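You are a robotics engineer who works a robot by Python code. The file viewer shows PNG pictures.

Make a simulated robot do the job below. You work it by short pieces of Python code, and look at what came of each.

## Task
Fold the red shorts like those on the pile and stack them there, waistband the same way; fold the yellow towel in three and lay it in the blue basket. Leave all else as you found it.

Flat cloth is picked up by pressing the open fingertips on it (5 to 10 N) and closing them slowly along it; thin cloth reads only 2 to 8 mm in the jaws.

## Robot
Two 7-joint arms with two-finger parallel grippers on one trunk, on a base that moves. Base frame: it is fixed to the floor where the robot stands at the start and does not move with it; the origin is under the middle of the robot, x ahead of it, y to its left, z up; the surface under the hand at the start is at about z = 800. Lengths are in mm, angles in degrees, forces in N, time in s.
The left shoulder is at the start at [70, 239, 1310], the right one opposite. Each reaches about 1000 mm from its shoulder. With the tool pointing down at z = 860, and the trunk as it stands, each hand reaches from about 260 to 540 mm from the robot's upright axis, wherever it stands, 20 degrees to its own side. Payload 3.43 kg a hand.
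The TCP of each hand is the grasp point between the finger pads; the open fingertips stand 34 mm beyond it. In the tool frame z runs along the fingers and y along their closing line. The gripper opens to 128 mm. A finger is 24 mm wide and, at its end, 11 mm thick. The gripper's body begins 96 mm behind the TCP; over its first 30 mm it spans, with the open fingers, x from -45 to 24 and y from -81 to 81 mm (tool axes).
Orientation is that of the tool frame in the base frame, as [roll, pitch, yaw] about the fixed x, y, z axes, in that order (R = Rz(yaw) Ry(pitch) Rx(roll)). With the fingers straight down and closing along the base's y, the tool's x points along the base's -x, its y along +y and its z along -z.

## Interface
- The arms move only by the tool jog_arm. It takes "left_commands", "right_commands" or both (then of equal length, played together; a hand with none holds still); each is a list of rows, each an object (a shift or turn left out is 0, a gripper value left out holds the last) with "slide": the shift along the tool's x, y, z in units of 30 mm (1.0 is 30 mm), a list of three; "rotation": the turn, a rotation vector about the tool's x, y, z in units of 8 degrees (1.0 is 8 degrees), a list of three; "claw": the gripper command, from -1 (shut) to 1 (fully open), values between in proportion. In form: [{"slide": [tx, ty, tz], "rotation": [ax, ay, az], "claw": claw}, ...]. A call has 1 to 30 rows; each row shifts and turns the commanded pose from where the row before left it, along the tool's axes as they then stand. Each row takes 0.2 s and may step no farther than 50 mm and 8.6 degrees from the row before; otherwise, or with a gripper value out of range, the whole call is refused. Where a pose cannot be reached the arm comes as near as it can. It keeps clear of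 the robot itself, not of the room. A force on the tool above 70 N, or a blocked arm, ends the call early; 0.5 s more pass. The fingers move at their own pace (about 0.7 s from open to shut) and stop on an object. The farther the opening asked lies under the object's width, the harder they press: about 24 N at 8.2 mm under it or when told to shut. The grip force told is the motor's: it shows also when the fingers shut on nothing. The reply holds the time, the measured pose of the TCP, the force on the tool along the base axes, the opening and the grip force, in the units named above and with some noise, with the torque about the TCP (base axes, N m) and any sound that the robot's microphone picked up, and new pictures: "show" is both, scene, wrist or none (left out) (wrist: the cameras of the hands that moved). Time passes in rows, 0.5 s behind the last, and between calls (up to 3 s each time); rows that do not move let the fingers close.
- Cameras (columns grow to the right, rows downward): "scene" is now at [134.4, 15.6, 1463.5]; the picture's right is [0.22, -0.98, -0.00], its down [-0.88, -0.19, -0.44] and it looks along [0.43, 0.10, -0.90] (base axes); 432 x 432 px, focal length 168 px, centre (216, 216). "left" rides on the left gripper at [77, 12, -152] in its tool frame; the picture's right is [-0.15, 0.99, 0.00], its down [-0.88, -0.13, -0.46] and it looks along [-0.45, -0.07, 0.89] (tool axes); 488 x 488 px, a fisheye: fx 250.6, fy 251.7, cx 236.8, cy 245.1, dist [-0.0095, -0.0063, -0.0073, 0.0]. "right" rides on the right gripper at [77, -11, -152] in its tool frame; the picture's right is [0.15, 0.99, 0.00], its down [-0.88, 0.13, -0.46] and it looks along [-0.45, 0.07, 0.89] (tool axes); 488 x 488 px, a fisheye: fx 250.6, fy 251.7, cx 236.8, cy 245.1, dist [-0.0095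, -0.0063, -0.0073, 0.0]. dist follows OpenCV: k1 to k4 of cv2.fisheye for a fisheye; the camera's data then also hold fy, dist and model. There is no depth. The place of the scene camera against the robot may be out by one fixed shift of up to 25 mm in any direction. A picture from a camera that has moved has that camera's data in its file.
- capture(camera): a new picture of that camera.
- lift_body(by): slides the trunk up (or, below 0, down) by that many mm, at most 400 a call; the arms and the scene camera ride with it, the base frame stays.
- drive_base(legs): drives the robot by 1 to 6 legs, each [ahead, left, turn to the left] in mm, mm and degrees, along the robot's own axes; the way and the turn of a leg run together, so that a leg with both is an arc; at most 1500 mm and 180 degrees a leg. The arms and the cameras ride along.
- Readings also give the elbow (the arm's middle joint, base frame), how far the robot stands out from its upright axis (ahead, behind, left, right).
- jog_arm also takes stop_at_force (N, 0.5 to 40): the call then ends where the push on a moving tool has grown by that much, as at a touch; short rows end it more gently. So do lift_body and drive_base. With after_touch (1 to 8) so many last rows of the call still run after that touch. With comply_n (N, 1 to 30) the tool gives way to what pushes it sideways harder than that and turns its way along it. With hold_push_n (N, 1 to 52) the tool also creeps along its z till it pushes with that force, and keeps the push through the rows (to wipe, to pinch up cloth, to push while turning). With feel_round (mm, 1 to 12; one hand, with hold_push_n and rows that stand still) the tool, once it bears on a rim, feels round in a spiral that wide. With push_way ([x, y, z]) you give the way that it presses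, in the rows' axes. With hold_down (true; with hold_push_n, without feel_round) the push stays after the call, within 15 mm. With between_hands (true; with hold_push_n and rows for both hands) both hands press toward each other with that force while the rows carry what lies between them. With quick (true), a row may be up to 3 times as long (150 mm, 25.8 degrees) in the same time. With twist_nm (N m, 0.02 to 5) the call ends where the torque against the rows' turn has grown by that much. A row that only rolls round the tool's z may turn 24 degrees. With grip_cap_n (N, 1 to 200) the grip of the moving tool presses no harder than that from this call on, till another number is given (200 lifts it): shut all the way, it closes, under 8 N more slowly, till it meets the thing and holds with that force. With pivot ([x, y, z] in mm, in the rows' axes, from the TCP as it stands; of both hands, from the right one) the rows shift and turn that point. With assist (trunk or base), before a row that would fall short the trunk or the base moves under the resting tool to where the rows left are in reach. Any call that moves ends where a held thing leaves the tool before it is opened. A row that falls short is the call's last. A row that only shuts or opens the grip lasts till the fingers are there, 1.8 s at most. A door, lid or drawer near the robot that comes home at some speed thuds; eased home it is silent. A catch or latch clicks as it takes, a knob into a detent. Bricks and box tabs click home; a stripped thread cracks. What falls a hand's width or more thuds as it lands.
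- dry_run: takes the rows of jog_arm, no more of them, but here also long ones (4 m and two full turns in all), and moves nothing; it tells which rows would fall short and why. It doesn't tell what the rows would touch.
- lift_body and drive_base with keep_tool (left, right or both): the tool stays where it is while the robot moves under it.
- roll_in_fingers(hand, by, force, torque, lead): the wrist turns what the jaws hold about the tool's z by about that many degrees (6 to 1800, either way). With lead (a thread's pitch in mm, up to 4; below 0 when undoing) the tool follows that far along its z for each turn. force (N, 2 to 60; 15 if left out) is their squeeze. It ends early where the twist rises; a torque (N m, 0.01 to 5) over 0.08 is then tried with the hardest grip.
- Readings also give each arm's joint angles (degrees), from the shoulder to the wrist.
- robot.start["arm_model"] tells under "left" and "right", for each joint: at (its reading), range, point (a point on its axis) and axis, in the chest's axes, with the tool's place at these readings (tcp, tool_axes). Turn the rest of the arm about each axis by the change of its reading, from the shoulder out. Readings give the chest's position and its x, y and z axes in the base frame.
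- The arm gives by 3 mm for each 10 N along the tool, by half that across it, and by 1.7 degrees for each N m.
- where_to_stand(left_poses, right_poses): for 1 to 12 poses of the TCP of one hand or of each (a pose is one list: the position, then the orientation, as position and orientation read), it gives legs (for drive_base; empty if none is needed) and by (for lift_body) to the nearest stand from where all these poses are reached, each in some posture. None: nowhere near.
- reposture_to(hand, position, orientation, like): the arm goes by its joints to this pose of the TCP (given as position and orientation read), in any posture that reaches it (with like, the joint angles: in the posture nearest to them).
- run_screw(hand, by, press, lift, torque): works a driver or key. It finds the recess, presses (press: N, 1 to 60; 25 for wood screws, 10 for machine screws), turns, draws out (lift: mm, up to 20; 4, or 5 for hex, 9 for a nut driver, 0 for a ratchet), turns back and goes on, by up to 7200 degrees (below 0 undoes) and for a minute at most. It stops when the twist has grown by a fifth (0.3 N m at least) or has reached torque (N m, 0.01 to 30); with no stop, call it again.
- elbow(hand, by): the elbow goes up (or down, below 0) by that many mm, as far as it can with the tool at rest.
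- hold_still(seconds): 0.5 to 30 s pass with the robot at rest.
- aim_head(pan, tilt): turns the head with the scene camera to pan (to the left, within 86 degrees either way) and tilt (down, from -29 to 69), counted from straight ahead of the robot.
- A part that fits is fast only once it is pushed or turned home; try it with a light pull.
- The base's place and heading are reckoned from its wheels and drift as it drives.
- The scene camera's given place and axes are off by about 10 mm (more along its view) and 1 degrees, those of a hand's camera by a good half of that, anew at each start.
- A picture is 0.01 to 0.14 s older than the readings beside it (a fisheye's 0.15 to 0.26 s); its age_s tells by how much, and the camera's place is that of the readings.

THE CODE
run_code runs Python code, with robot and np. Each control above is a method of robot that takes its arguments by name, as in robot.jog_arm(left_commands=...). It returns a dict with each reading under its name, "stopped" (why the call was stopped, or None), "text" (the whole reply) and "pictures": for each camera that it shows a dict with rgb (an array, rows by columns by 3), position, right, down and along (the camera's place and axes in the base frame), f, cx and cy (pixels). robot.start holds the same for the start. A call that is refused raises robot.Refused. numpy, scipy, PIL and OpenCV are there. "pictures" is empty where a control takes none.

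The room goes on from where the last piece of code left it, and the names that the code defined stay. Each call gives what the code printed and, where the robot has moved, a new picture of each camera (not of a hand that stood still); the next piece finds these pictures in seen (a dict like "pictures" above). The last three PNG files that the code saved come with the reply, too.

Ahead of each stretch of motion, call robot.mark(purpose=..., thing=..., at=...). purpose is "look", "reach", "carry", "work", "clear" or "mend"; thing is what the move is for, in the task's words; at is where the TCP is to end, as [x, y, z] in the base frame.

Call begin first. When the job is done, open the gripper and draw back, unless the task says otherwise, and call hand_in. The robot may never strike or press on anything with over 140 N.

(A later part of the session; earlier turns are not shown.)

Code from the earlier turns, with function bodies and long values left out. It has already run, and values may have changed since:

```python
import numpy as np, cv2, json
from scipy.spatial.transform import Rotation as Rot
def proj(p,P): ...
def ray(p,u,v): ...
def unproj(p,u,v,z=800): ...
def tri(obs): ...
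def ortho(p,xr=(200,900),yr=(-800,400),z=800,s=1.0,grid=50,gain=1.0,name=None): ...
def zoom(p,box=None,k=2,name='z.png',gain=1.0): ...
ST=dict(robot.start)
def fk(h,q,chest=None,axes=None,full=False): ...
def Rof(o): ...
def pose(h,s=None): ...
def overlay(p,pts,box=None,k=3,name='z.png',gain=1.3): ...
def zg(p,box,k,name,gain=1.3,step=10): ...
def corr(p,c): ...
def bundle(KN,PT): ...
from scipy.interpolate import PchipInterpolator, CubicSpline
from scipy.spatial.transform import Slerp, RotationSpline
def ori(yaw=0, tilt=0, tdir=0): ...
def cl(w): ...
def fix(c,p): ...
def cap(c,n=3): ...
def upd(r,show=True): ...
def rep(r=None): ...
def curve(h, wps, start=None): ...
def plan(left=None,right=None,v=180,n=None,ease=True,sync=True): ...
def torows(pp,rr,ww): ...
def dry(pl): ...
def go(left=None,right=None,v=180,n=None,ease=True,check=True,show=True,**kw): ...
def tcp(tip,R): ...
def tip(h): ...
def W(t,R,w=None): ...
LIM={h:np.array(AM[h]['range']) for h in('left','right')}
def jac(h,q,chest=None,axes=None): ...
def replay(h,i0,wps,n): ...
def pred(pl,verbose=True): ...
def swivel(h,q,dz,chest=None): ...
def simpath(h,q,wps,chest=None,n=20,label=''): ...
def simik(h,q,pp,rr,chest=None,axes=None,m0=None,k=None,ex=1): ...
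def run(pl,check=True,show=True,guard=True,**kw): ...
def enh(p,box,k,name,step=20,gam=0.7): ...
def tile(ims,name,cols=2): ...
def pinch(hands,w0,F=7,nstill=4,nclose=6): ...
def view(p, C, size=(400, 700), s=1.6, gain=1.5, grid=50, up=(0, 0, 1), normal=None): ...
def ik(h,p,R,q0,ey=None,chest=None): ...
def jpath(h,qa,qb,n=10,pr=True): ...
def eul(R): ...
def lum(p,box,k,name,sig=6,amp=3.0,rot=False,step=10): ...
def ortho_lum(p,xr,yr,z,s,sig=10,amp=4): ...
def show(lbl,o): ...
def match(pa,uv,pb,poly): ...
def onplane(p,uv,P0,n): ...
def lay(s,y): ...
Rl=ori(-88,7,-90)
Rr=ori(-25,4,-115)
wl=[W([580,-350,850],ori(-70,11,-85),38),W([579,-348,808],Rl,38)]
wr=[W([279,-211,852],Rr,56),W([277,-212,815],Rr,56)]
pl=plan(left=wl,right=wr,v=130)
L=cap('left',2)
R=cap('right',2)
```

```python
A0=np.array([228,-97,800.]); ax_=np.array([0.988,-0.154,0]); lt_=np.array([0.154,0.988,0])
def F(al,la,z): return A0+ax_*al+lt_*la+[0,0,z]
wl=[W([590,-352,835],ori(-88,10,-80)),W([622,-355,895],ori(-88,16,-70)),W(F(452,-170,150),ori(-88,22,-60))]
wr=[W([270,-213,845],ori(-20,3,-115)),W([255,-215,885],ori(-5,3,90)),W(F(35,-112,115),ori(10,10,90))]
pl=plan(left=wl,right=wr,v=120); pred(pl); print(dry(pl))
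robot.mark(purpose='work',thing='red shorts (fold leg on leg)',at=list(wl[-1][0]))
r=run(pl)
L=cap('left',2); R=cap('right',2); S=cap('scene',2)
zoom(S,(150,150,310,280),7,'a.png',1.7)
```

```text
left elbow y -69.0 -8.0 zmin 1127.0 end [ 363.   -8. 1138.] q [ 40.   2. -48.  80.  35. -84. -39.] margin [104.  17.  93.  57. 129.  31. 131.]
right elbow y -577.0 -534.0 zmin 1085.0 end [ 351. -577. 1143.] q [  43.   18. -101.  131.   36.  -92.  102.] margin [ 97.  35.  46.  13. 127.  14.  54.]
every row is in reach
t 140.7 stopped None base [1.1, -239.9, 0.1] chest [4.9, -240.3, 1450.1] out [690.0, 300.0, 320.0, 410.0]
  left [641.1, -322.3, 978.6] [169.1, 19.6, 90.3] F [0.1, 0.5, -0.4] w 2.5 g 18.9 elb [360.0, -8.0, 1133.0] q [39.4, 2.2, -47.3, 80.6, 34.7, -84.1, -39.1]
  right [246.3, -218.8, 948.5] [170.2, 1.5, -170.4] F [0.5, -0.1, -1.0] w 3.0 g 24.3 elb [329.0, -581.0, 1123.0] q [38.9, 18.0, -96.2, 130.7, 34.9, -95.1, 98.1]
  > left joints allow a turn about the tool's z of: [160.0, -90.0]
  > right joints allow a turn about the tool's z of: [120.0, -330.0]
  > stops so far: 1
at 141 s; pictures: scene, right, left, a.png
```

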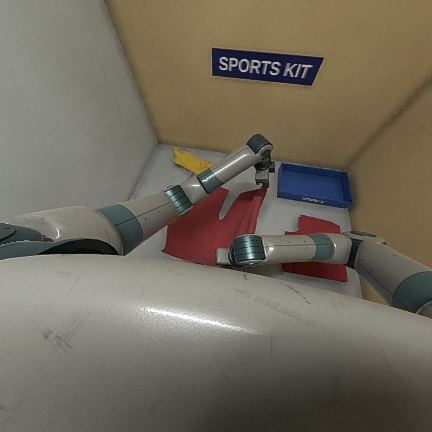

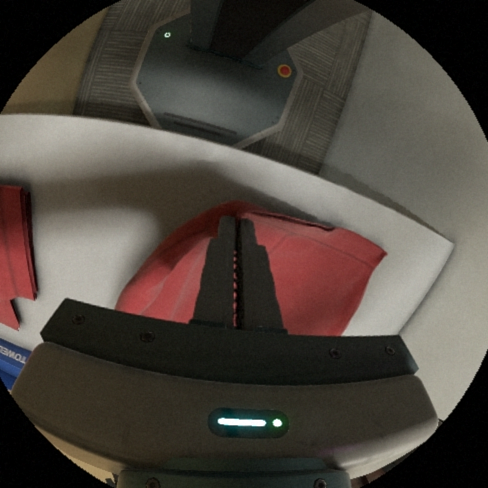

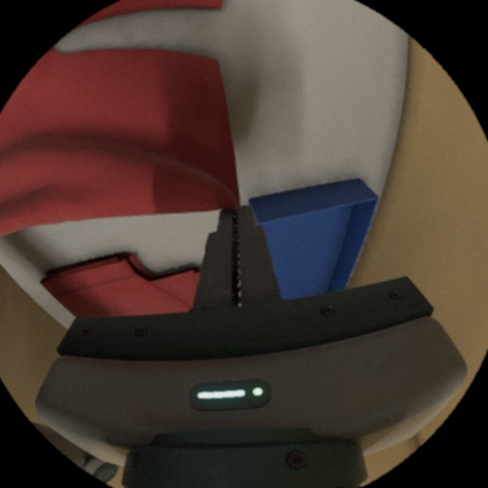

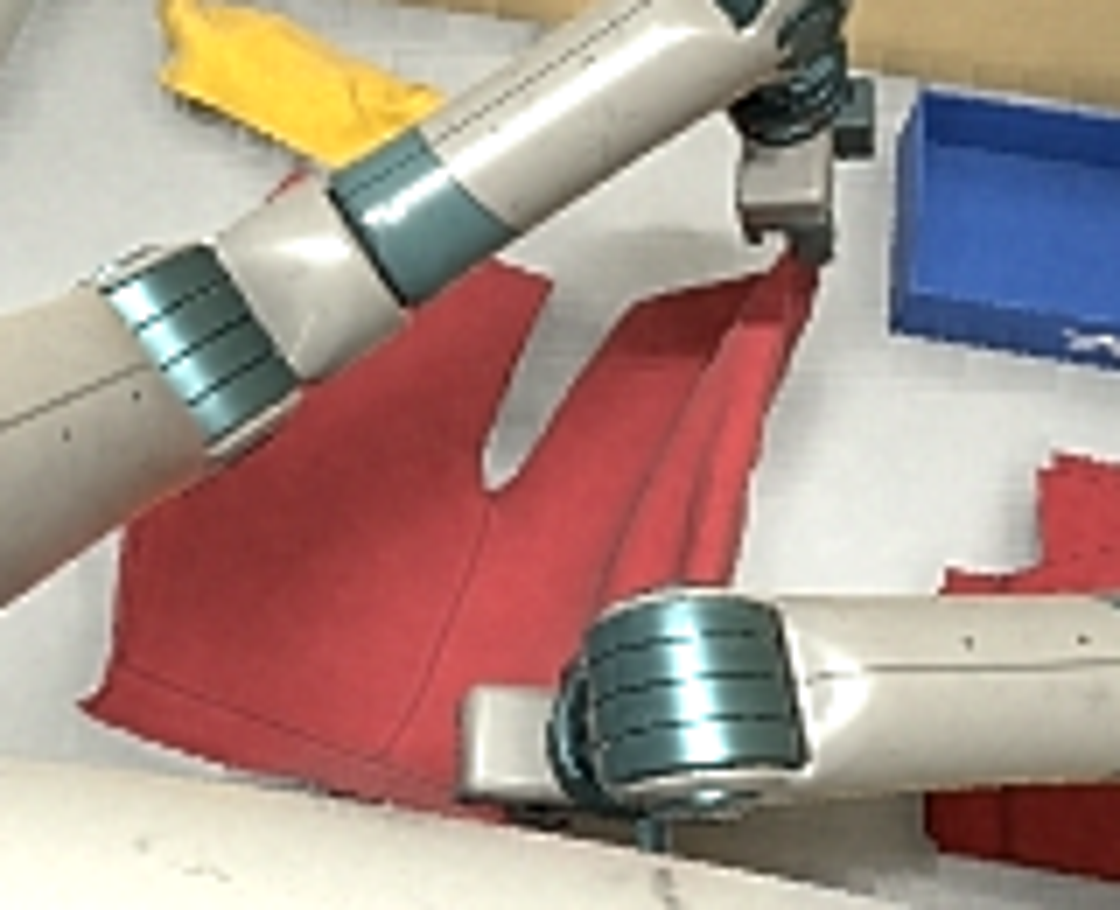

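```python
wl=[W(F(470,-100,212),ori(-90,26,-50)),W(F(478,10,232),ori(-92,28,-40))]
wr=[W(F(28,-65,160),ori(30,20,95)),W(F(24,8,172),ori(48,28,98))]
pl=plan(left=wl,right=wr,v=130); pred(pl); print(dry(pl))
r=run(pl)
L=cap('left',2); R=cap('right',2); S=cap('scene',2)
zoom(S,(150,130,310,280),7,'a.png',1.7)
```

```text
left elbow y -5.0 127.0 zmin 1135.0 end [ 358.  127. 1158.] q [ 41.  20. -40.  96.  41. -86. -48.] margin [106.  26. 100.  48. 123.  27. 124.]
right elbow y -581.0 -531.0 zmin 1126.0 end [ 387. -531. 1167.] q [ 49.  11. -99. 128.  39. -75.  67.] margin [105.  34.  48.  10. 125.  21.  75.]
every row is in reach
t 143.7 stopped None base [1.1, -239.9, 0.1] chest [5.2, -238.8, 1450.3] out [720.0, 300.0, 450.0, 360.0]
  left [688.6, -148.7, 1061.9] [157.8, 17.0, 84.9] F [-3.6, 0.6, -1.6] w 2.5 g 18.6 elb [358.0, 129.0, 1160.0] q [41.3, 20.4, -40.5, 95.9, 41.3, -86.0, -47.7]
  right [256.0, -107.3, 1002.0] [158.0, 17.7, -135.4] F [3.1, -1.0, 0.1] w 3.0 g 23.9 elb [389.0, -530.0, 1168.0] q [49.2, 11.0, -99.5, 127.5, 39.0, -74.7, 67.9]
  > left joints allow a turn about the tool's z of: [150.0, -140.0]
  > right joints allow a turn about the tool's z of: [160.0, -320.0]
  > stops so far: 1
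at 144 s; pictures: scene, right, left, a.png
```

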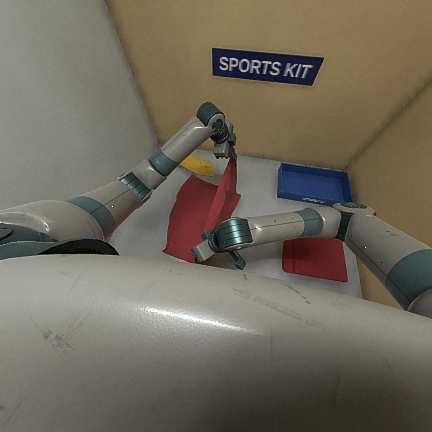

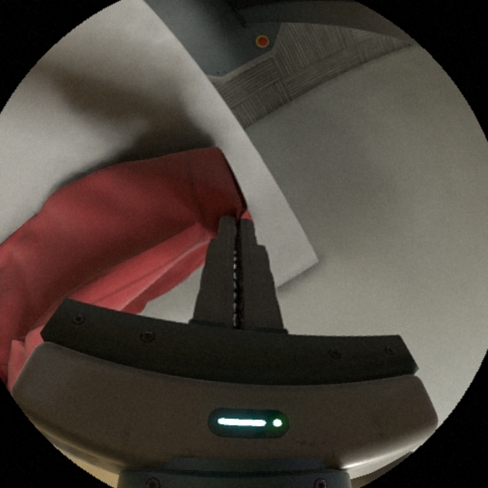

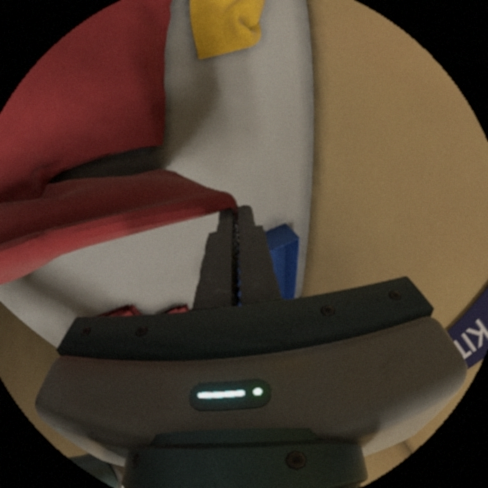

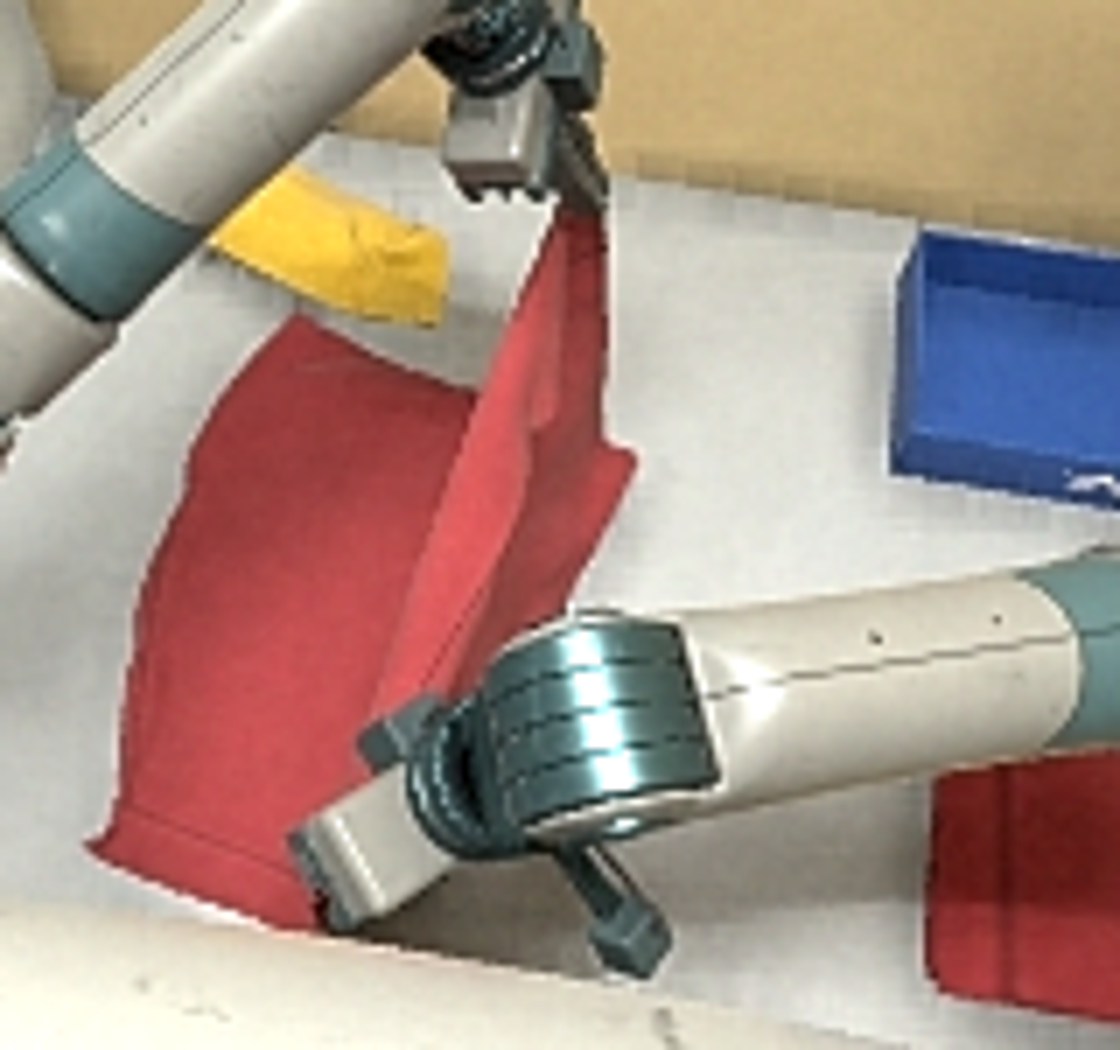

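```python
wl=[W(F(475,120,200),ori(-94,30,-42)),W(F(476,205,115),ori(-96,32,-48)),W(F(477,246,22),ori(-98,33,-52))]
wr=[W(F(27,90,150),ori(62,32,92)),W(F(27,155,85),ori(74,33,85)),W(F(27,186,20),ori(81,30,75))]
pl=plan(left=wl,right=wr,v=130); pred(pl); print(dry(pl))
r=run(pl)
L=cap('left',2); R=cap('right',2); S=cap('scene',2)
ortho(S,(200,850),(-300,250),z=810,s=1.7,name='a.png',gain=1.6)
```

```text
left elbow y 137.0 218.0 zmin 1153.0 end [ 320.  185. 1153.] q [  36.   28.  -31.   50.   69.  -57. -107.] margin [100.  44. 107.  48.  95.  29.  65.]
right elbow y -523.0 -361.0 zmin 1138.0 end [ 340. -361. 1138.] q [  42.  -12. -112.   85.   23.  -56.   38.] margin [108.  11.  35.  17. 125.  41. 105.]
every row is in reach
t 148.0 stopped None base [1.1, -239.9, 0.1] chest [4.7, -237.0, 1450.7] out [760.0, 300.0, 510.0, 310.0]
  left [728.0, 88.5, 851.4] [154.8, 22.1, 76.8] F [-4.4, -0.2, 0.3] w 2.5 g 18.9 elb [323.0, 181.0, 1155.0] q [36.4, 27.3, -31.0, 48.8, 69.2, -57.1, -107.7]
  right [279.0, 66.3, 849.9] [-176.4, 30.2, -98.0] F [4.4, 0.3, 1.7] w 3.0 g 24.0 elb [349.0, -359.0, 1147.0] q [44.5, -12.3, -114.8, 85.6, 23.1, -55.2, 41.1]
  > left joints allow a turn about the tool's z of: [60.0, -330.0]
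  > right joints allow a turn about the tool's z of: [60.0, -40.0]
  > stops so far: 1
at 148 s; pictures: scene, right, left, a.png
```

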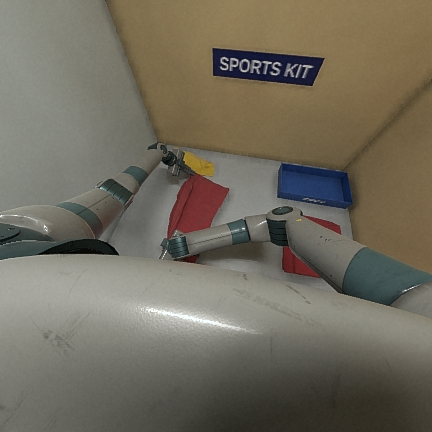

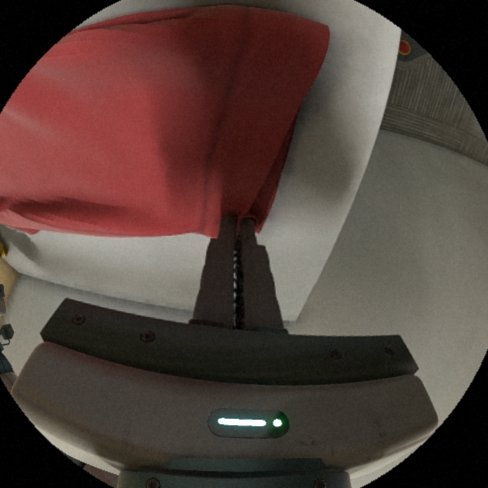

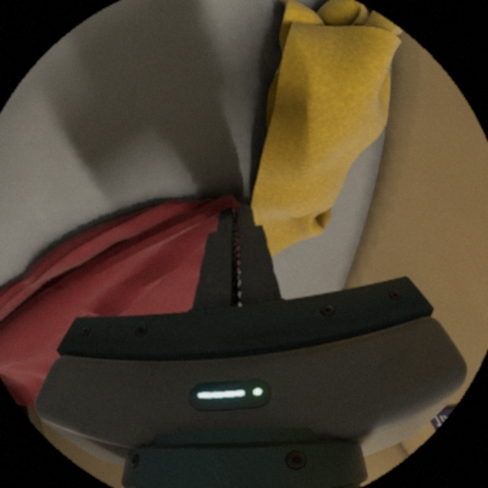

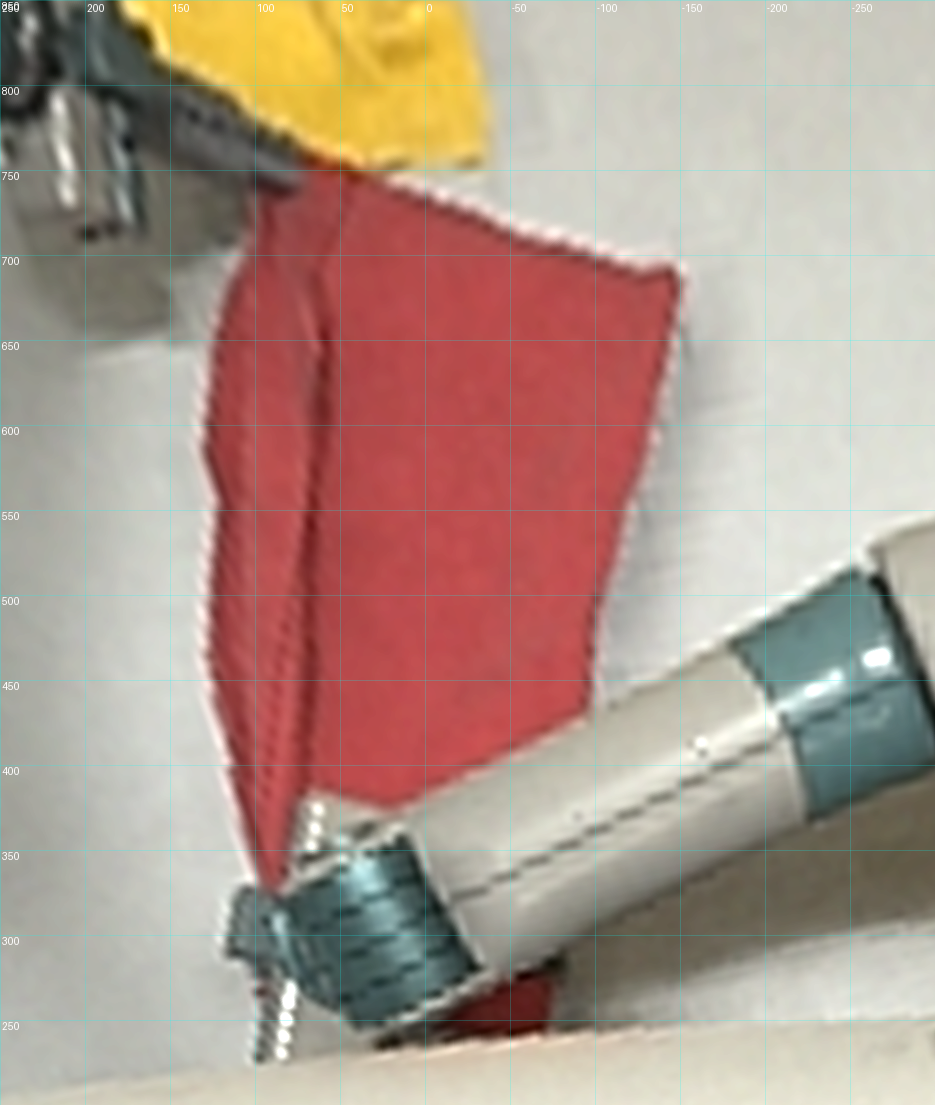

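```python
L=cap('left',5); R=cap('right',5); S=cap('scene',5)
zoom(R,(0,0,400,260),3.4,'a.png',1.7); zoom(L,(0,170,300,420),4,'b.png',2.4)
ortho(R,(190,620),(-200,180),z=810,s=2.4,name='c.png',gain=1.6)
```

```text
at 148 s; pictures: a.png, b.png, c.png
```

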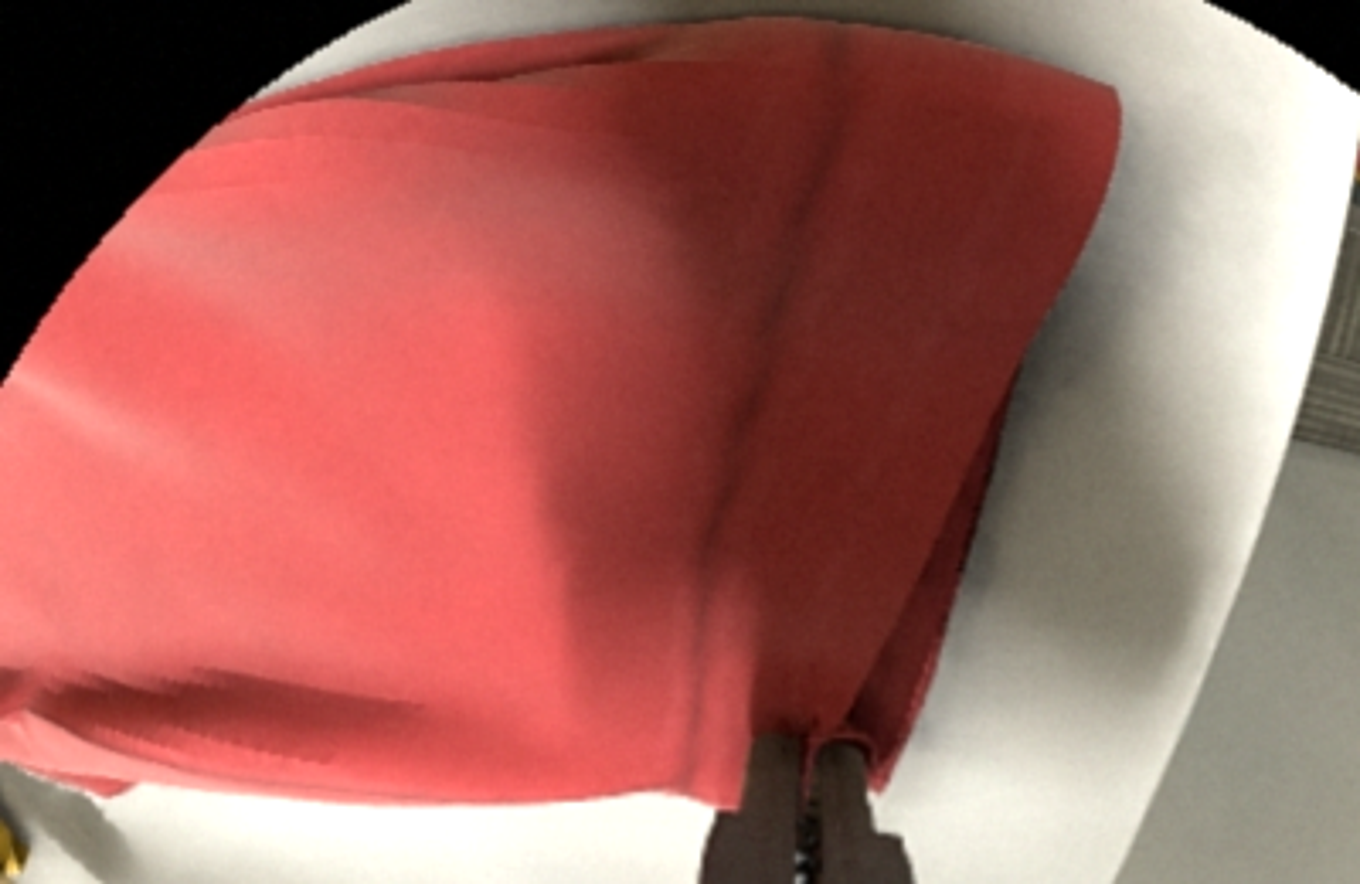

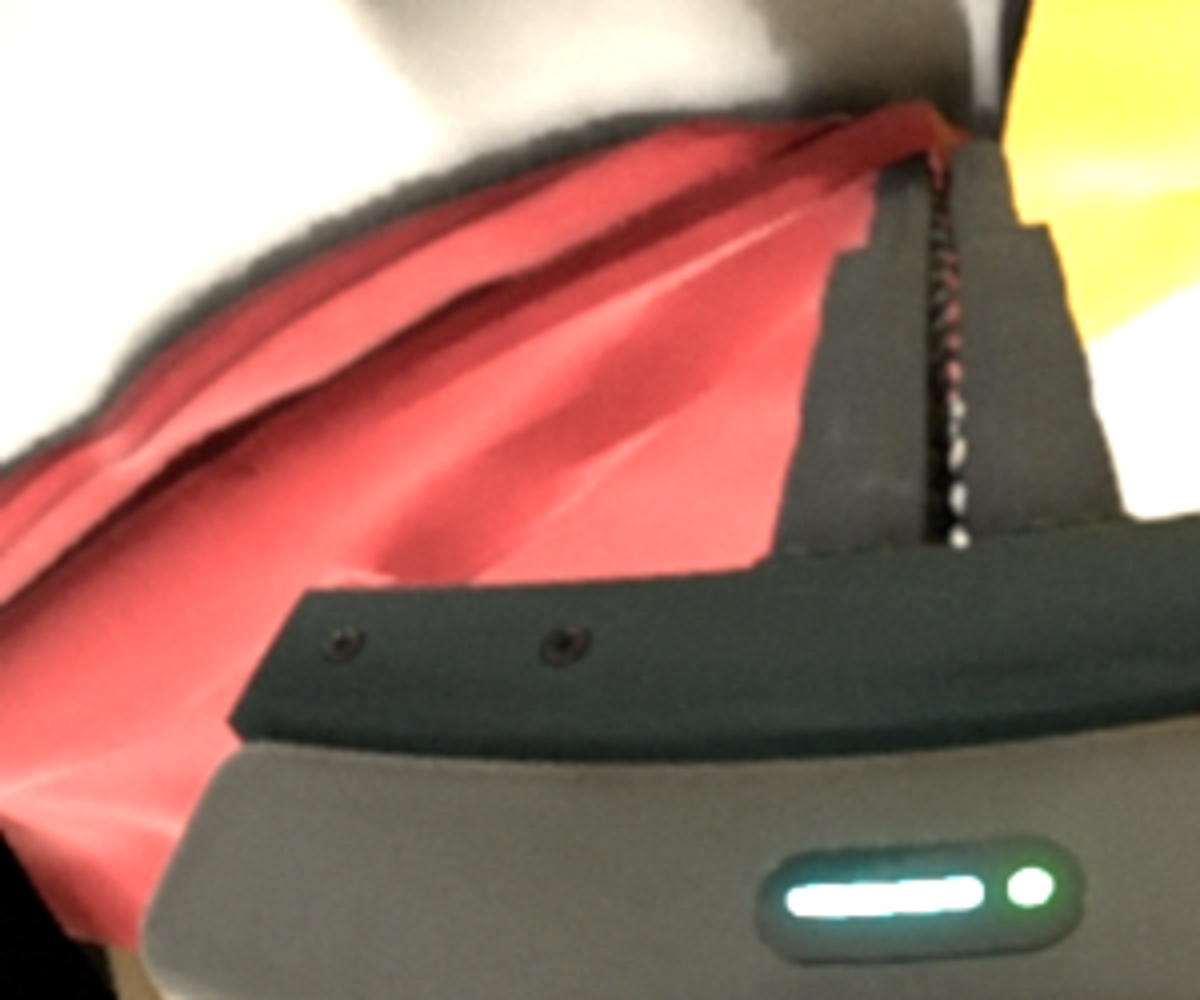

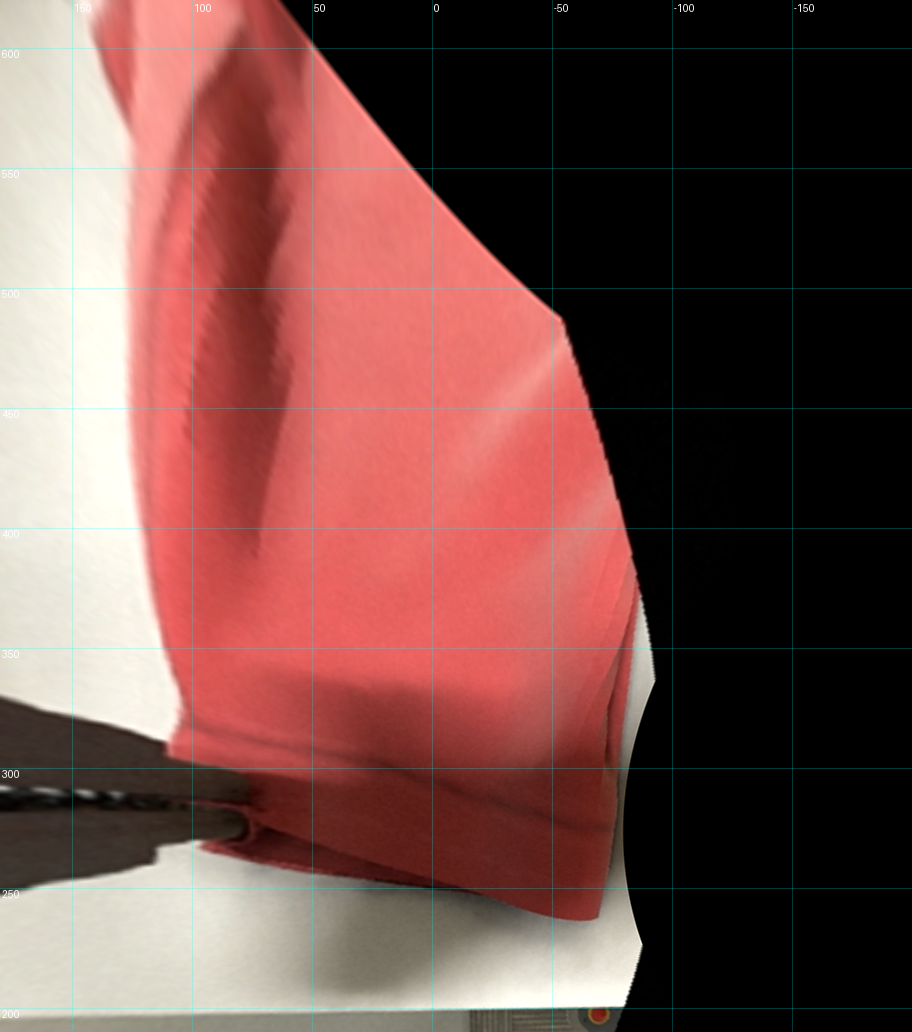

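```python
Rl=pose('left')[1]; Rr=pose('right')[1]; tl=tip('left'); tr=tip('right')
robot.mark(purpose='clear',thing='red shorts',at=[650,70,980])
wl=[W(tl+[-2,2,-5],Rl,0),W(tl+[-1,6,0],Rl,22),W(tl+[-2,30,35],Rl,30)]
wr=[W(tr+[-2,-4,-4],Rr,0),W(tr+[-4,-4,0],Rr,24),W(tr+[-12,-18,40],Rr,30)]
r=go(left=wl,right=wr,n=8,ease=False,show=False)
wl=[W([700,70,915],ori(-70,26,-35),36),W([620,10,960],ori(-20,15,0),40)]
wr=[W([275,-30,920],ori(55,22,70),36),W([300,-120,960],ori(25,12,50),40)]
pl=plan(left=wl,right=wr,v=170); pred(pl)
r=run(pl)
L=cap('left',4); R=cap('right',4); S=cap('scene',4)
ortho(S,(200,850),(-300,250),z=810,s=1.7,name='a.png',gain=1.6);ortho(L,(200,850),(-300,250),z=810,s=1.7,name='b.png',gain=1.6);ortho(R,(190,650),(-300,250),z=810,s=2,name='c.png',gain=1.5)
```

```text
left elbow y 177.0 236.0 zmin 1114.0 end [ 274.  177. 1115.] q [  27.   26.  -29.  104.   29. -101.   12.] margin [ 93.  49. 116.  40.  96.  14.  72.]
right elbow y -472.0 -378.0 zmin 1139.0 end [ 378. -471. 1153.] q [  46.    4.  -95.  123.   37. -101.   87.] margin [110.  14.  35.  21. 127.  14.  85.]
t 154.9 stopped None base [1.1, -239.9, 0.1] chest [4.5, -238.2, 1450.3] out [640.0, 300.0, 490.0, 310.0]
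  left [611.1, 9.0, 992.8] [174.5, 13.9, 159.2] F [0.3, 0.2, -0.9] w 38.5 g 0.2 elb [270.0, 164.0, 1108.0] q [26.1, 24.5, -26.7, 103.9, 27.0, -101.8, 10.2]
  right [295.4, -125.6, 993.8] [174.9, 10.9, -155.4] F [0.0, 0.4, 0.3] w 40.0 g 0.1 elb [365.0, -474.0, 1139.0] q [43.7, 3.6, -93.1, 122.8, 35.3, -103.0, 84.9]
  > left joints allow a turn about the tool's z of: [220.0, -110.0]
  > right joints allow a turn about the tool's z of: [110.0, -310.0]
  > stops so far: 1
at 155 s; pictures: scene, right, left, a.png, b.png, c.png
```

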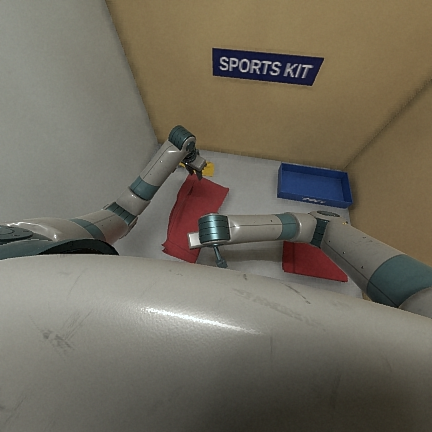

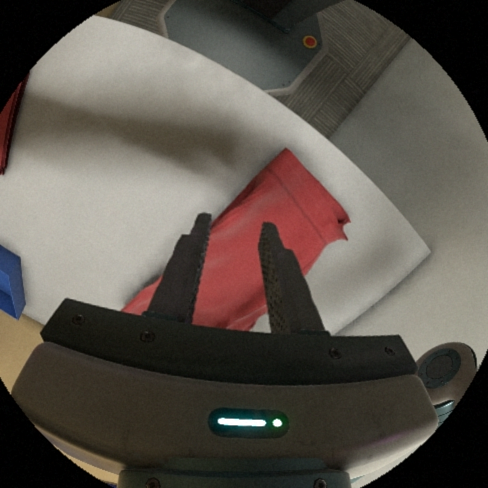

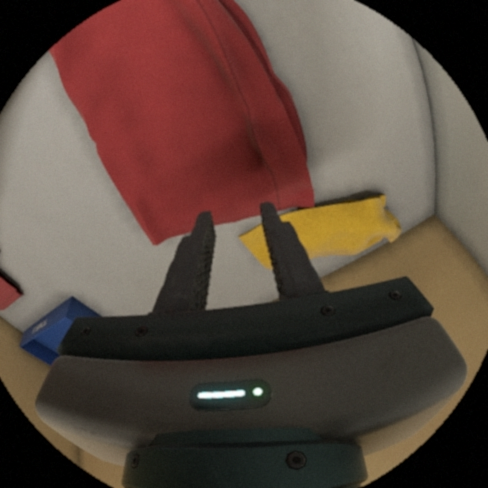

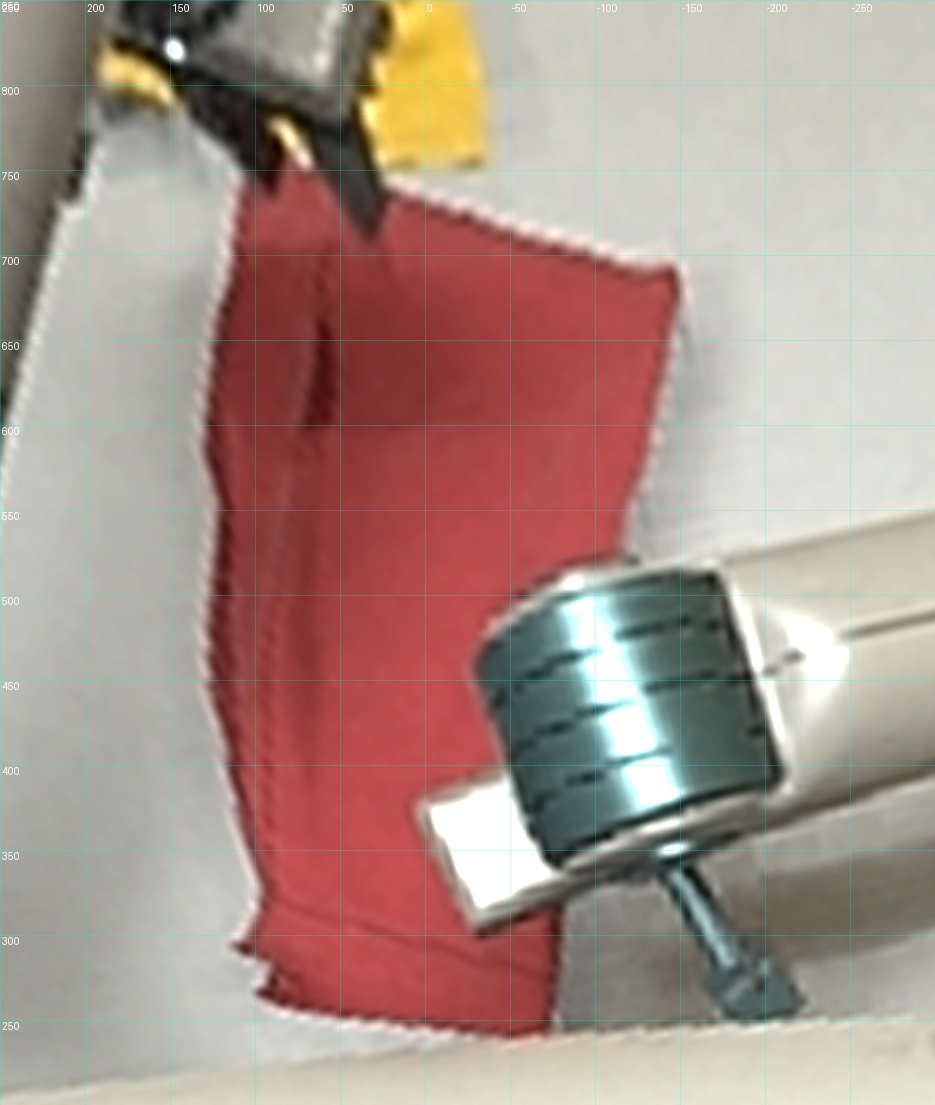

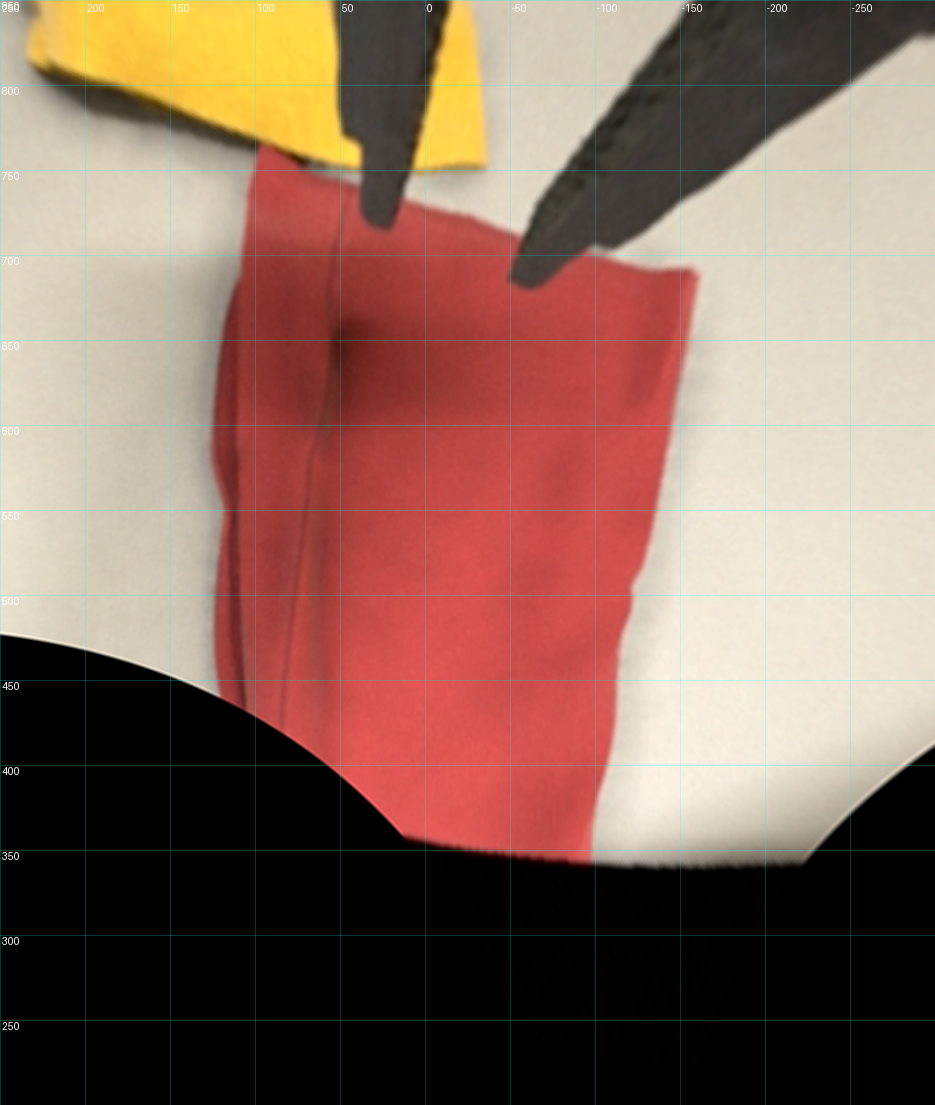

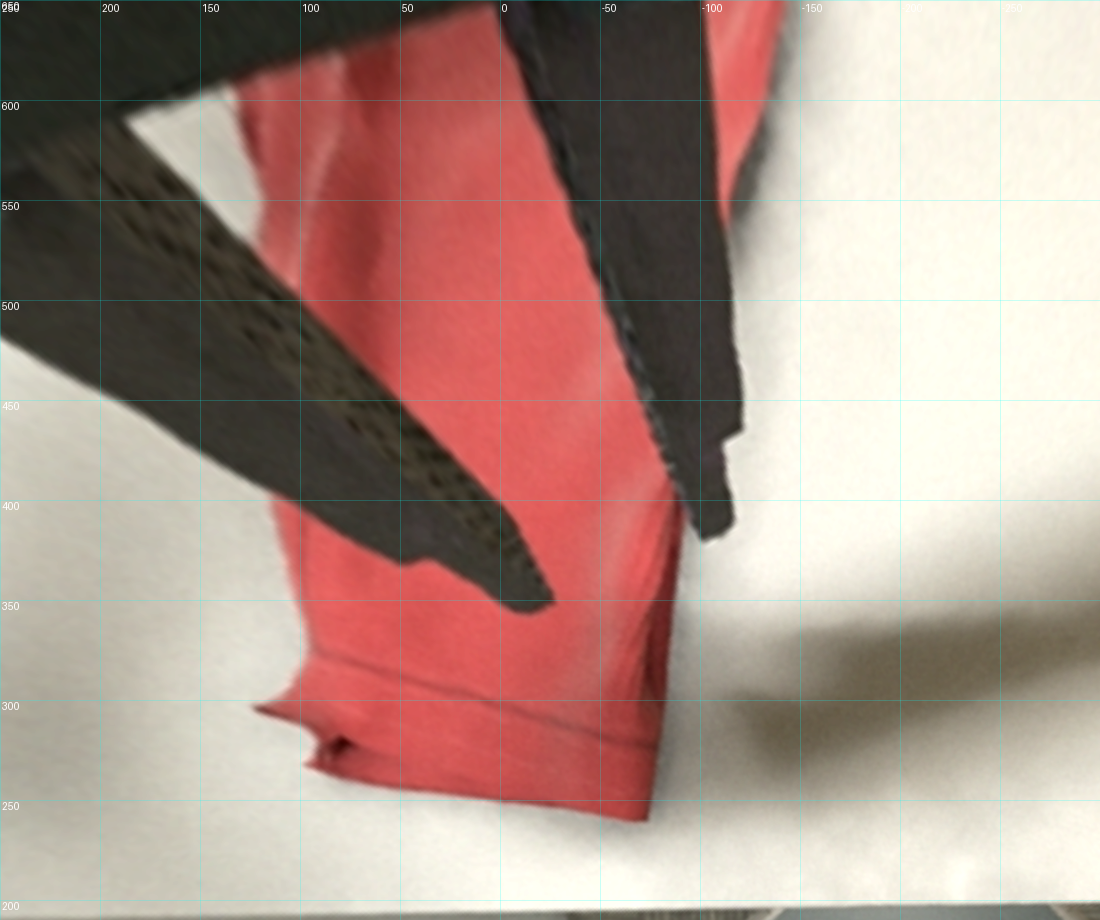

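```python
def pairR(head,tilt,fan,side,tdir=None):
    # side +1 left hand, -1 right hand; fingers lean toward the body by tilt and toward each other by fan
    R=Rot.from_euler('x',-side*fan,degrees=True).as_matrix()@ori(-side*90)
    R=Rot.from_euler('z',head,degrees=True).as_matrix()@R
    td=head if tdir is None else tdir
    a=np.array([np.sin(np.radians(td)),-np.cos(np.radians(td)),0])
    return Rot.from_rotvec(a*np.radians(tilt)).as_matrix()@R
def pairW(c,head,tilt,sep=127,fan=10,tdir=None,w=None):
    l=np.array([-np.sin(np.radians(head)),np.cos(np.radians(head)),0])
    return W(np.array(c)+l*sep/2,pairR(head,tilt,fan,1,tdir),w),W(np.array(c)-l*sep/2,pairR(head,tilt,fan,-1,tdir),w)
def chestof(bx,by,hd,z=1450):
    Rz=Rot.from_euler('z',hd,degrees=True).as_matrix(); return np.array([bx,by,z])+Rz@[4,0,0],Rz.T
def segd(a,b,c,d):
    t=np.linspace(0,1,12)[:,None]; P=a+(b-a)*t; Q=c+(d-c)*t; return np.linalg.norm(P[:,None]-Q[None],axis=2).min()
def caps(h,q,ch,ax):
    p,T,pts,_=fk(h,q,ch,ax,True); z=T[:,2]
    return [(pts[1],pts[3],65),(pts[3],pts[5],52),(pts[5],p-130*z,48),(p-112*z-65*T[:,1]-10*T[:,0],p-112*z+65*T[:,1]-10*T[:,0],36)]
def sim2(ql,qr,wps,ch,ax,n=16,label=''):
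    out={}
    cs={h:curve(h,[w[i] for w in wps],fk(h,q,ch,ax)) for i,(h,q) in enumerate((('left',ql),('right',qr)))}
    d=np.maximum(cs['left'][3],cs['right'][3]); ss=np.r_[0,np.cumsum(d)]/d.sum(); ss[-1]=1; u=np.linspace(0,1,n)
    for h,q in(('left',ql),('right',qr)):
        P,RS,_,_=cs[h]; o=simik(h,q,PchipInterpolator(ss,P)(u),Slerp(ss,RS)(u),ch,ax); out[h]=(np.array([a for a,b in o]),np.array([b for a,b in o]))
    cl_=min(min(segd(a,b,c,d)-r1-r2 for a,b,r1 in caps('left',q1,ch,ax) for c,d,r2 in caps('right',q2,ch,ax)) for q1,q2 in zip(out['left'][0],out['right'][0]))
    s=label
    for h in out:
        Q,E=out[h]; m=np.minimum(Q-LIM[h][:,0],LIM[h][:,1]-Q).min(0); s+=f' | {h[0]} ey {E[:,1].min():.0f}..{E[:,1].max():.0f} ez {E[:,2].min():.0f} marg {m.min():.0f}(J{m.argmin()+1})'
    print(s,'| gap',round(cl_))
    return out['left'][0][-1],out['right'][0][-1]
ch0,ax0=np.array(ST['chest position']),np.array(ST['chest axes'])
for dz in(0,-30,-50):
    ql=swivel('left',ST['left_joint angles'],dz); qr=np.array(ST['right_joint angles']); print(dz,jac('left',ql)[3][3].round())
    ql,qr=sim2(ql,qr,[pairW([300,12,900],-8.5,12,sep=140),pairW([269,15,806],-8.5,9)],ch0,ax0,label='reach')
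    qlg,qrg=ql,qr
    ql,qr=sim2(ql,qr,[pairW([340,0,900],-10,22),pairW([500,-50,1080],-14,38),pairW([620,-110,1250],-20,52),pairW([640,-170,1360],-25,62)],ch0,ax0,label='lift')
```

```text
0 [ 270.  166. 1107.]
reach | l ey 199..386 ez 1109 marg 10(J4) | r ey -462..-380 ez 1148 marg 13(J6) | gap 71
lift | l ey 255..375 ez 1218 marg 7(J4) | r ey -464..-380 ez 1164 marg 11(J6) | gap 86
-30 [ 257.  107. 1078.]
reach | l ey 139..357 ez 1074 marg 9(J6) | r ey -462..-380 ez 1148 marg 13(J6) | gap 71
lift | l ey 226..344 ez 1174 marg 7(J4) | r ey -464..-380 ez 1164 marg 11(J6) | gap 86
-50 [ 250.    9. 1060.]
reach | l ey 30..276 ez 1037 marg 3(J6) | r ey -462..-380 ez 1148 marg 13(J6) | gap 14
lift | l ey 168..263 ez 1105 marg 7(J4) | r ey -464..-380 ez 1164 marg 11(J6) | gap 86
at 155 s; pictures: none, as the robot has not moved
```

```python
def lay_wps(x=385,t0=55):
    return [pairW([x+15,-520,1320],-88,t0,tdir=-70),pairW([x+15,-560,1250],-88,52,tdir=-72),pairW([x+10,-735,1085],-88,45,tdir=-78),pairW([x,-600,1020],-88,38,tdir=-82),pairW([x,-500,850],-88,28,tdir=-88)]
for bx,by in[(-120,-240),(-160,-220),(-200,-200)]:
  for dz in(-20,-40):
    ch,ax=chestof(bx,by,0)
    ql=swivel('left',ST['left_joint angles'],dz); qr=np.array(ST['right_joint angles']); print('BASE',bx,by,dz)
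    ql,qr=sim2(ql,qr,[pairW([280,12,900],-8.5,12,sep=140),pairW([269,15,806],-8.5,9)],ch,ax,label=' reach',n=10)
    ql,qr=sim2(ql,qr,[pairW([330,0,900],-10,22),pairW([450,-50,1080],-14,38),pairW([520,-110,1250],-20,50),pairW([520,-160,1360],-25,55)],ch,ax,label=' lift',n=12)
    if dz==-40:
      for hd in(-30,-45):
        ch,ax=chestof(bx,by,hd); print('   after turn',fk('left',ql,ch,ax)[0].round(),fk('right',qr,ch,ax)[0].round())
        sim2(ql,qr,lay_wps(),ch,ax,label=f'   lay {hd}',n=20)
```

```text
BASE -120 -240 -20
 reach | l ey 175..334 ez 1089 marg 12(J6) | r ey -465..-402 ez 1164 marg 16(J6) | gap 63
 lift | l ey 227..319 ez 1156 marg 18(J4) | r ey -487..-404 ez 1204 marg 9(J6) | gap 86
BASE -120 -240 -40
 reach | l ey 114..295 ez 1062 marg 7(J6) | r ey -465..-402 ez 1164 marg 16(J6) | gap 63
 lift | l ey 194..281 ez 1121 marg 18(J4) | r ey -487..-404 ez 1204 marg 9(J6) | gap 86
   after turn [ 515. -428. 1379.] [ 402. -508. 1379.]
   lay -30 | l ey -238..-64 ez 1115 marg 20(J4) | r ey -782..-598 ez 1283 marg 6(J6) | gap 83
   after turn [ 445. -586. 1379.] [ 315. -634. 1379.]
   lay -45 | l ey -240..-63 ez 1109 marg 13(J4) | r ey -751..-606 ez 1260 marg 6(J2) | gap 83
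BASE -160 -220 -20
 reach | l ey 189..331 ez 1090 marg 12(J6) | r ey -453..-403 ez 1167 marg 17(J6) | gap 62
 lift | l ey 219..317 ez 1140 marg 24(J4) | r ey -499..-408 ez 1213 marg 11(J6) | gap 86
BASE -160 -220 -40
 reach | l ey 129..295 ez 1064 marg 7(J6) | r ey -453..-403 ez 1167 marg 17(J6) | gap 62
 lift | l ey 187..282 ez 1108 marg 22(J6) | r ey -499..-408 ez 1213 marg 11(J6) | gap 86
   after turn [ 500. -446. 1379.] [ 386. -525. 1379.]
   lay -30 | l ey -246..-69 ez 1129 marg 23(J2) | r ey -763..-614 ez 1288 marg 4(J6) | gap 82
   after turn [ 419. -609. 1379.] [ 289. -656. 1379.]
   lay -45 | l ey -242..-75 ez 1115 marg 21(J4) | r ey -730..-591 ez 1260 marg 7(J6) | gap 83
BASE -200 -200 -20
 reach | l ey 203..328 ez 1092 marg 12(J6) | r ey -444..-402 ez 1169 marg 17(J6) | gap 61
 lift | l ey 213..314 ez 1129 marg 30(J6) | r ey -505..-409 ez 1220 marg 13(J6) | gap 86
BASE -200 -200 -40
 reach | l ey 145..293 ez 1066 marg 8(J6) | r ey -444..-402 ez 1169 marg 17(J6) | gap 61
 lift | l ey 182..280 ez 1099 marg 25(J6) | r ey -505..-409 ez 1220 marg 13(J6) | gap 86
   after turn [ 485. -463. 1379.] [ 371. -543. 1379.]
   lay -30 | l ey -260..-70 ez 1153 marg 19(J2) | r ey -741..-594 ez 1289 marg 3(J6) | gap 71
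   after turn [ 393. -631. 1379.] [ 263. -679. 1379.]
   lay -45 | l ey -245..-81 ez 1127 marg 24(J6) | r ey -708..-555 ez 1252 marg 6(J2) | gap 83
at 155 s; pictures: none, as the robot has not moved
```

```python
def pairW(c,head,tilt,sep=127,fan=(3,17),tdir=None,w=None):
    l=np.array([-np.sin(np.radians(head)),np.cos(np.radians(head)),0])
    return W(np.array(c)+l*sep/2,pairR(head,tilt,fan[0],1,tdir),w),W(np.array(c)-l*sep/2,pairR(head,tilt,fan[1],-1,tdir),w)
def lay_wps(x=385):
    return [pairW([x+15,-520,1320],-88,55),pairW([x+15,-560,1250],-88,50),pairW([x+10,-735,1085],-88,42),pairW([x,-600,1020],-88,35),pairW([x,-500,850],-88,26)]
ch,ax=ch0,ax0
ql0=simpath('left',ST['left_joint angles'],[W([480,40,900],ori(-50,22,-5))],n=6,label='pre')
for q_,lab in[(swivel('left',ST['left_joint angles'],-45),'now-45'),(swivel('left',ql0,-50),'later-50'),(swivel('left',ql0,-70),'later-70')]:
    print(lab,jac('left',q_)[3][3].round()); qr=np.array(ST['right_joint angles'])
    ql,qr=sim2(q_,qr,[pairW([300,12,880],-8.5,14,sep=140),pairW([269,15,806],-8.5,9)],ch,ax,label=' reach',n=10)
    ql,qr=sim2(ql,qr,[pairW([340,0,900],-10,22),pairW([500,-40,1080],-12,36),pairW([620,-70,1250],-15,50),pairW([640,-90,1360],-18,57)],ch,ax,label=' lift',n=12)
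    for b in[(-20,-60,-70),(-20,-100,-60),(0,-20,-75)]:
        c2,a2=chestof(*b); print('   after turn',b,fk('left',ql,c2,a2)[0].round(),fk('right',qr,c2,a2)[0].round())
        sim2(ql,qr,lay_wps(),c2,a2,label=f'   lay',n=20)
```

```text
pre left elbow y 190.0 273.0 zmin 1103.0 end [ 127.  273. 1121.] q [  5.  42. -33. 122.  24. -82.  -5.] margin [ 71.  51. 114.  22. 137.  16. 165.]
now-45 [ 250.   45. 1063.]
 reach | l ey 85..289 ez 1048 marg 4(J6) | r ey -460..-403 ez 1152 marg 14(J6) | gap 59
 lift | l ey 228..284 ez 1118 marg 4(J4) | r ey -478..-400 ez 1176 marg 14(J6) | gap 86
   after turn (-20, -60, -70) [ 403. -579. 1381.] [ 264. -586. 1379.]
   lay | l ey -236..-42 ez 1101 marg 7(J4) | r ey -603..-529 ez 1248 marg 12(J6) | gap 86
   after turn (-20, -100, -60) [ 486. -538. 1381.] [ 351. -568. 1379.]
   lay | l ey -236..-41 ez 1095 marg 8(J4) | r ey -672..-585 ez 1269 marg 7(J6) | gap 85
   after turn (0, -20, -75) [ 376. -574. 1381.] [ 237. -568. 1379.]
   lay | l ey -236..-44 ez 1102 marg 7(J4) | r ey -552..-484 ez 1242 marg 14(J2) | gap 86
later-50 [  89.  203. 1071.]
 reach | l ey 231..338 ez 1086 marg 10(J4) | r ey -459..-403 ez 1151 marg 14(J6) | gap 77
 lift | l ey 250..330 ez 1159 marg 4(J4) | r ey -478..-400 ez 1175 marg 14(J6) | gap 86
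   after turn (-20, -60, -70) [ 403. -579. 1381.] [ 264. -586. 1379.]
   lay | l ey -233..-44 ez 1114 marg 7(J4) | r ey -603..-529 ez 1248 marg 12(J6) | gap 86
   after turn (-20, -100, -60) [ 486. -538. 1381.] [ 351. -568. 1379.]
   lay | l ey -233..-42 ez 1107 marg 8(J4) | r ey -672..-586 ez 1269 marg 6(J6) | gap 85
   after turn (0, -20, -75) [ 376. -574. 1381.] [ 237. -568. 1379.]
   lay | l ey -234..-47 ez 1114 marg 7(J4) | r ey -552..-484 ez 1241 marg 14(J2) | gap 86
later-70 [  76.  162. 1051.]
 reach | l ey 190..307 ez 1064 marg 10(J4) | r ey -459..-403 ez 1151 marg 14(J6) | gap 77
 lift | l ey 233..299 ez 1129 marg 4(J4) | r ey -478..-400 ez 1175 marg 14(J6) | gap 86
   after turn (-20, -60, -70) [ 403. -579. 1381.] [ 264. -586. 1379.]
   lay | l ey -235..-42 ez 1104 marg 7(J4) | r ey -603..-529 ez 1248 marg 12(J6) | gap 86
   after turn (-20, -100, -60) [ 486. -538. 1381.] [ 351. -568. 1379.]
   lay | l ey -236..-41 ez 1097 marg 8(J4) | r ey -672..-586 ez 1269 marg 6(J6) | gap 85
   after turn (0, -20, -75) [ 376. -574. 1381.] [ 237. -568. 1379.]
   lay | l ey -236..-44 ez 1104 marg 7(J4) | r ey -552..-484 ez 1241 marg 14(J2) | gap 86
at 155 s; pictures: none, as the robot has not moved
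```

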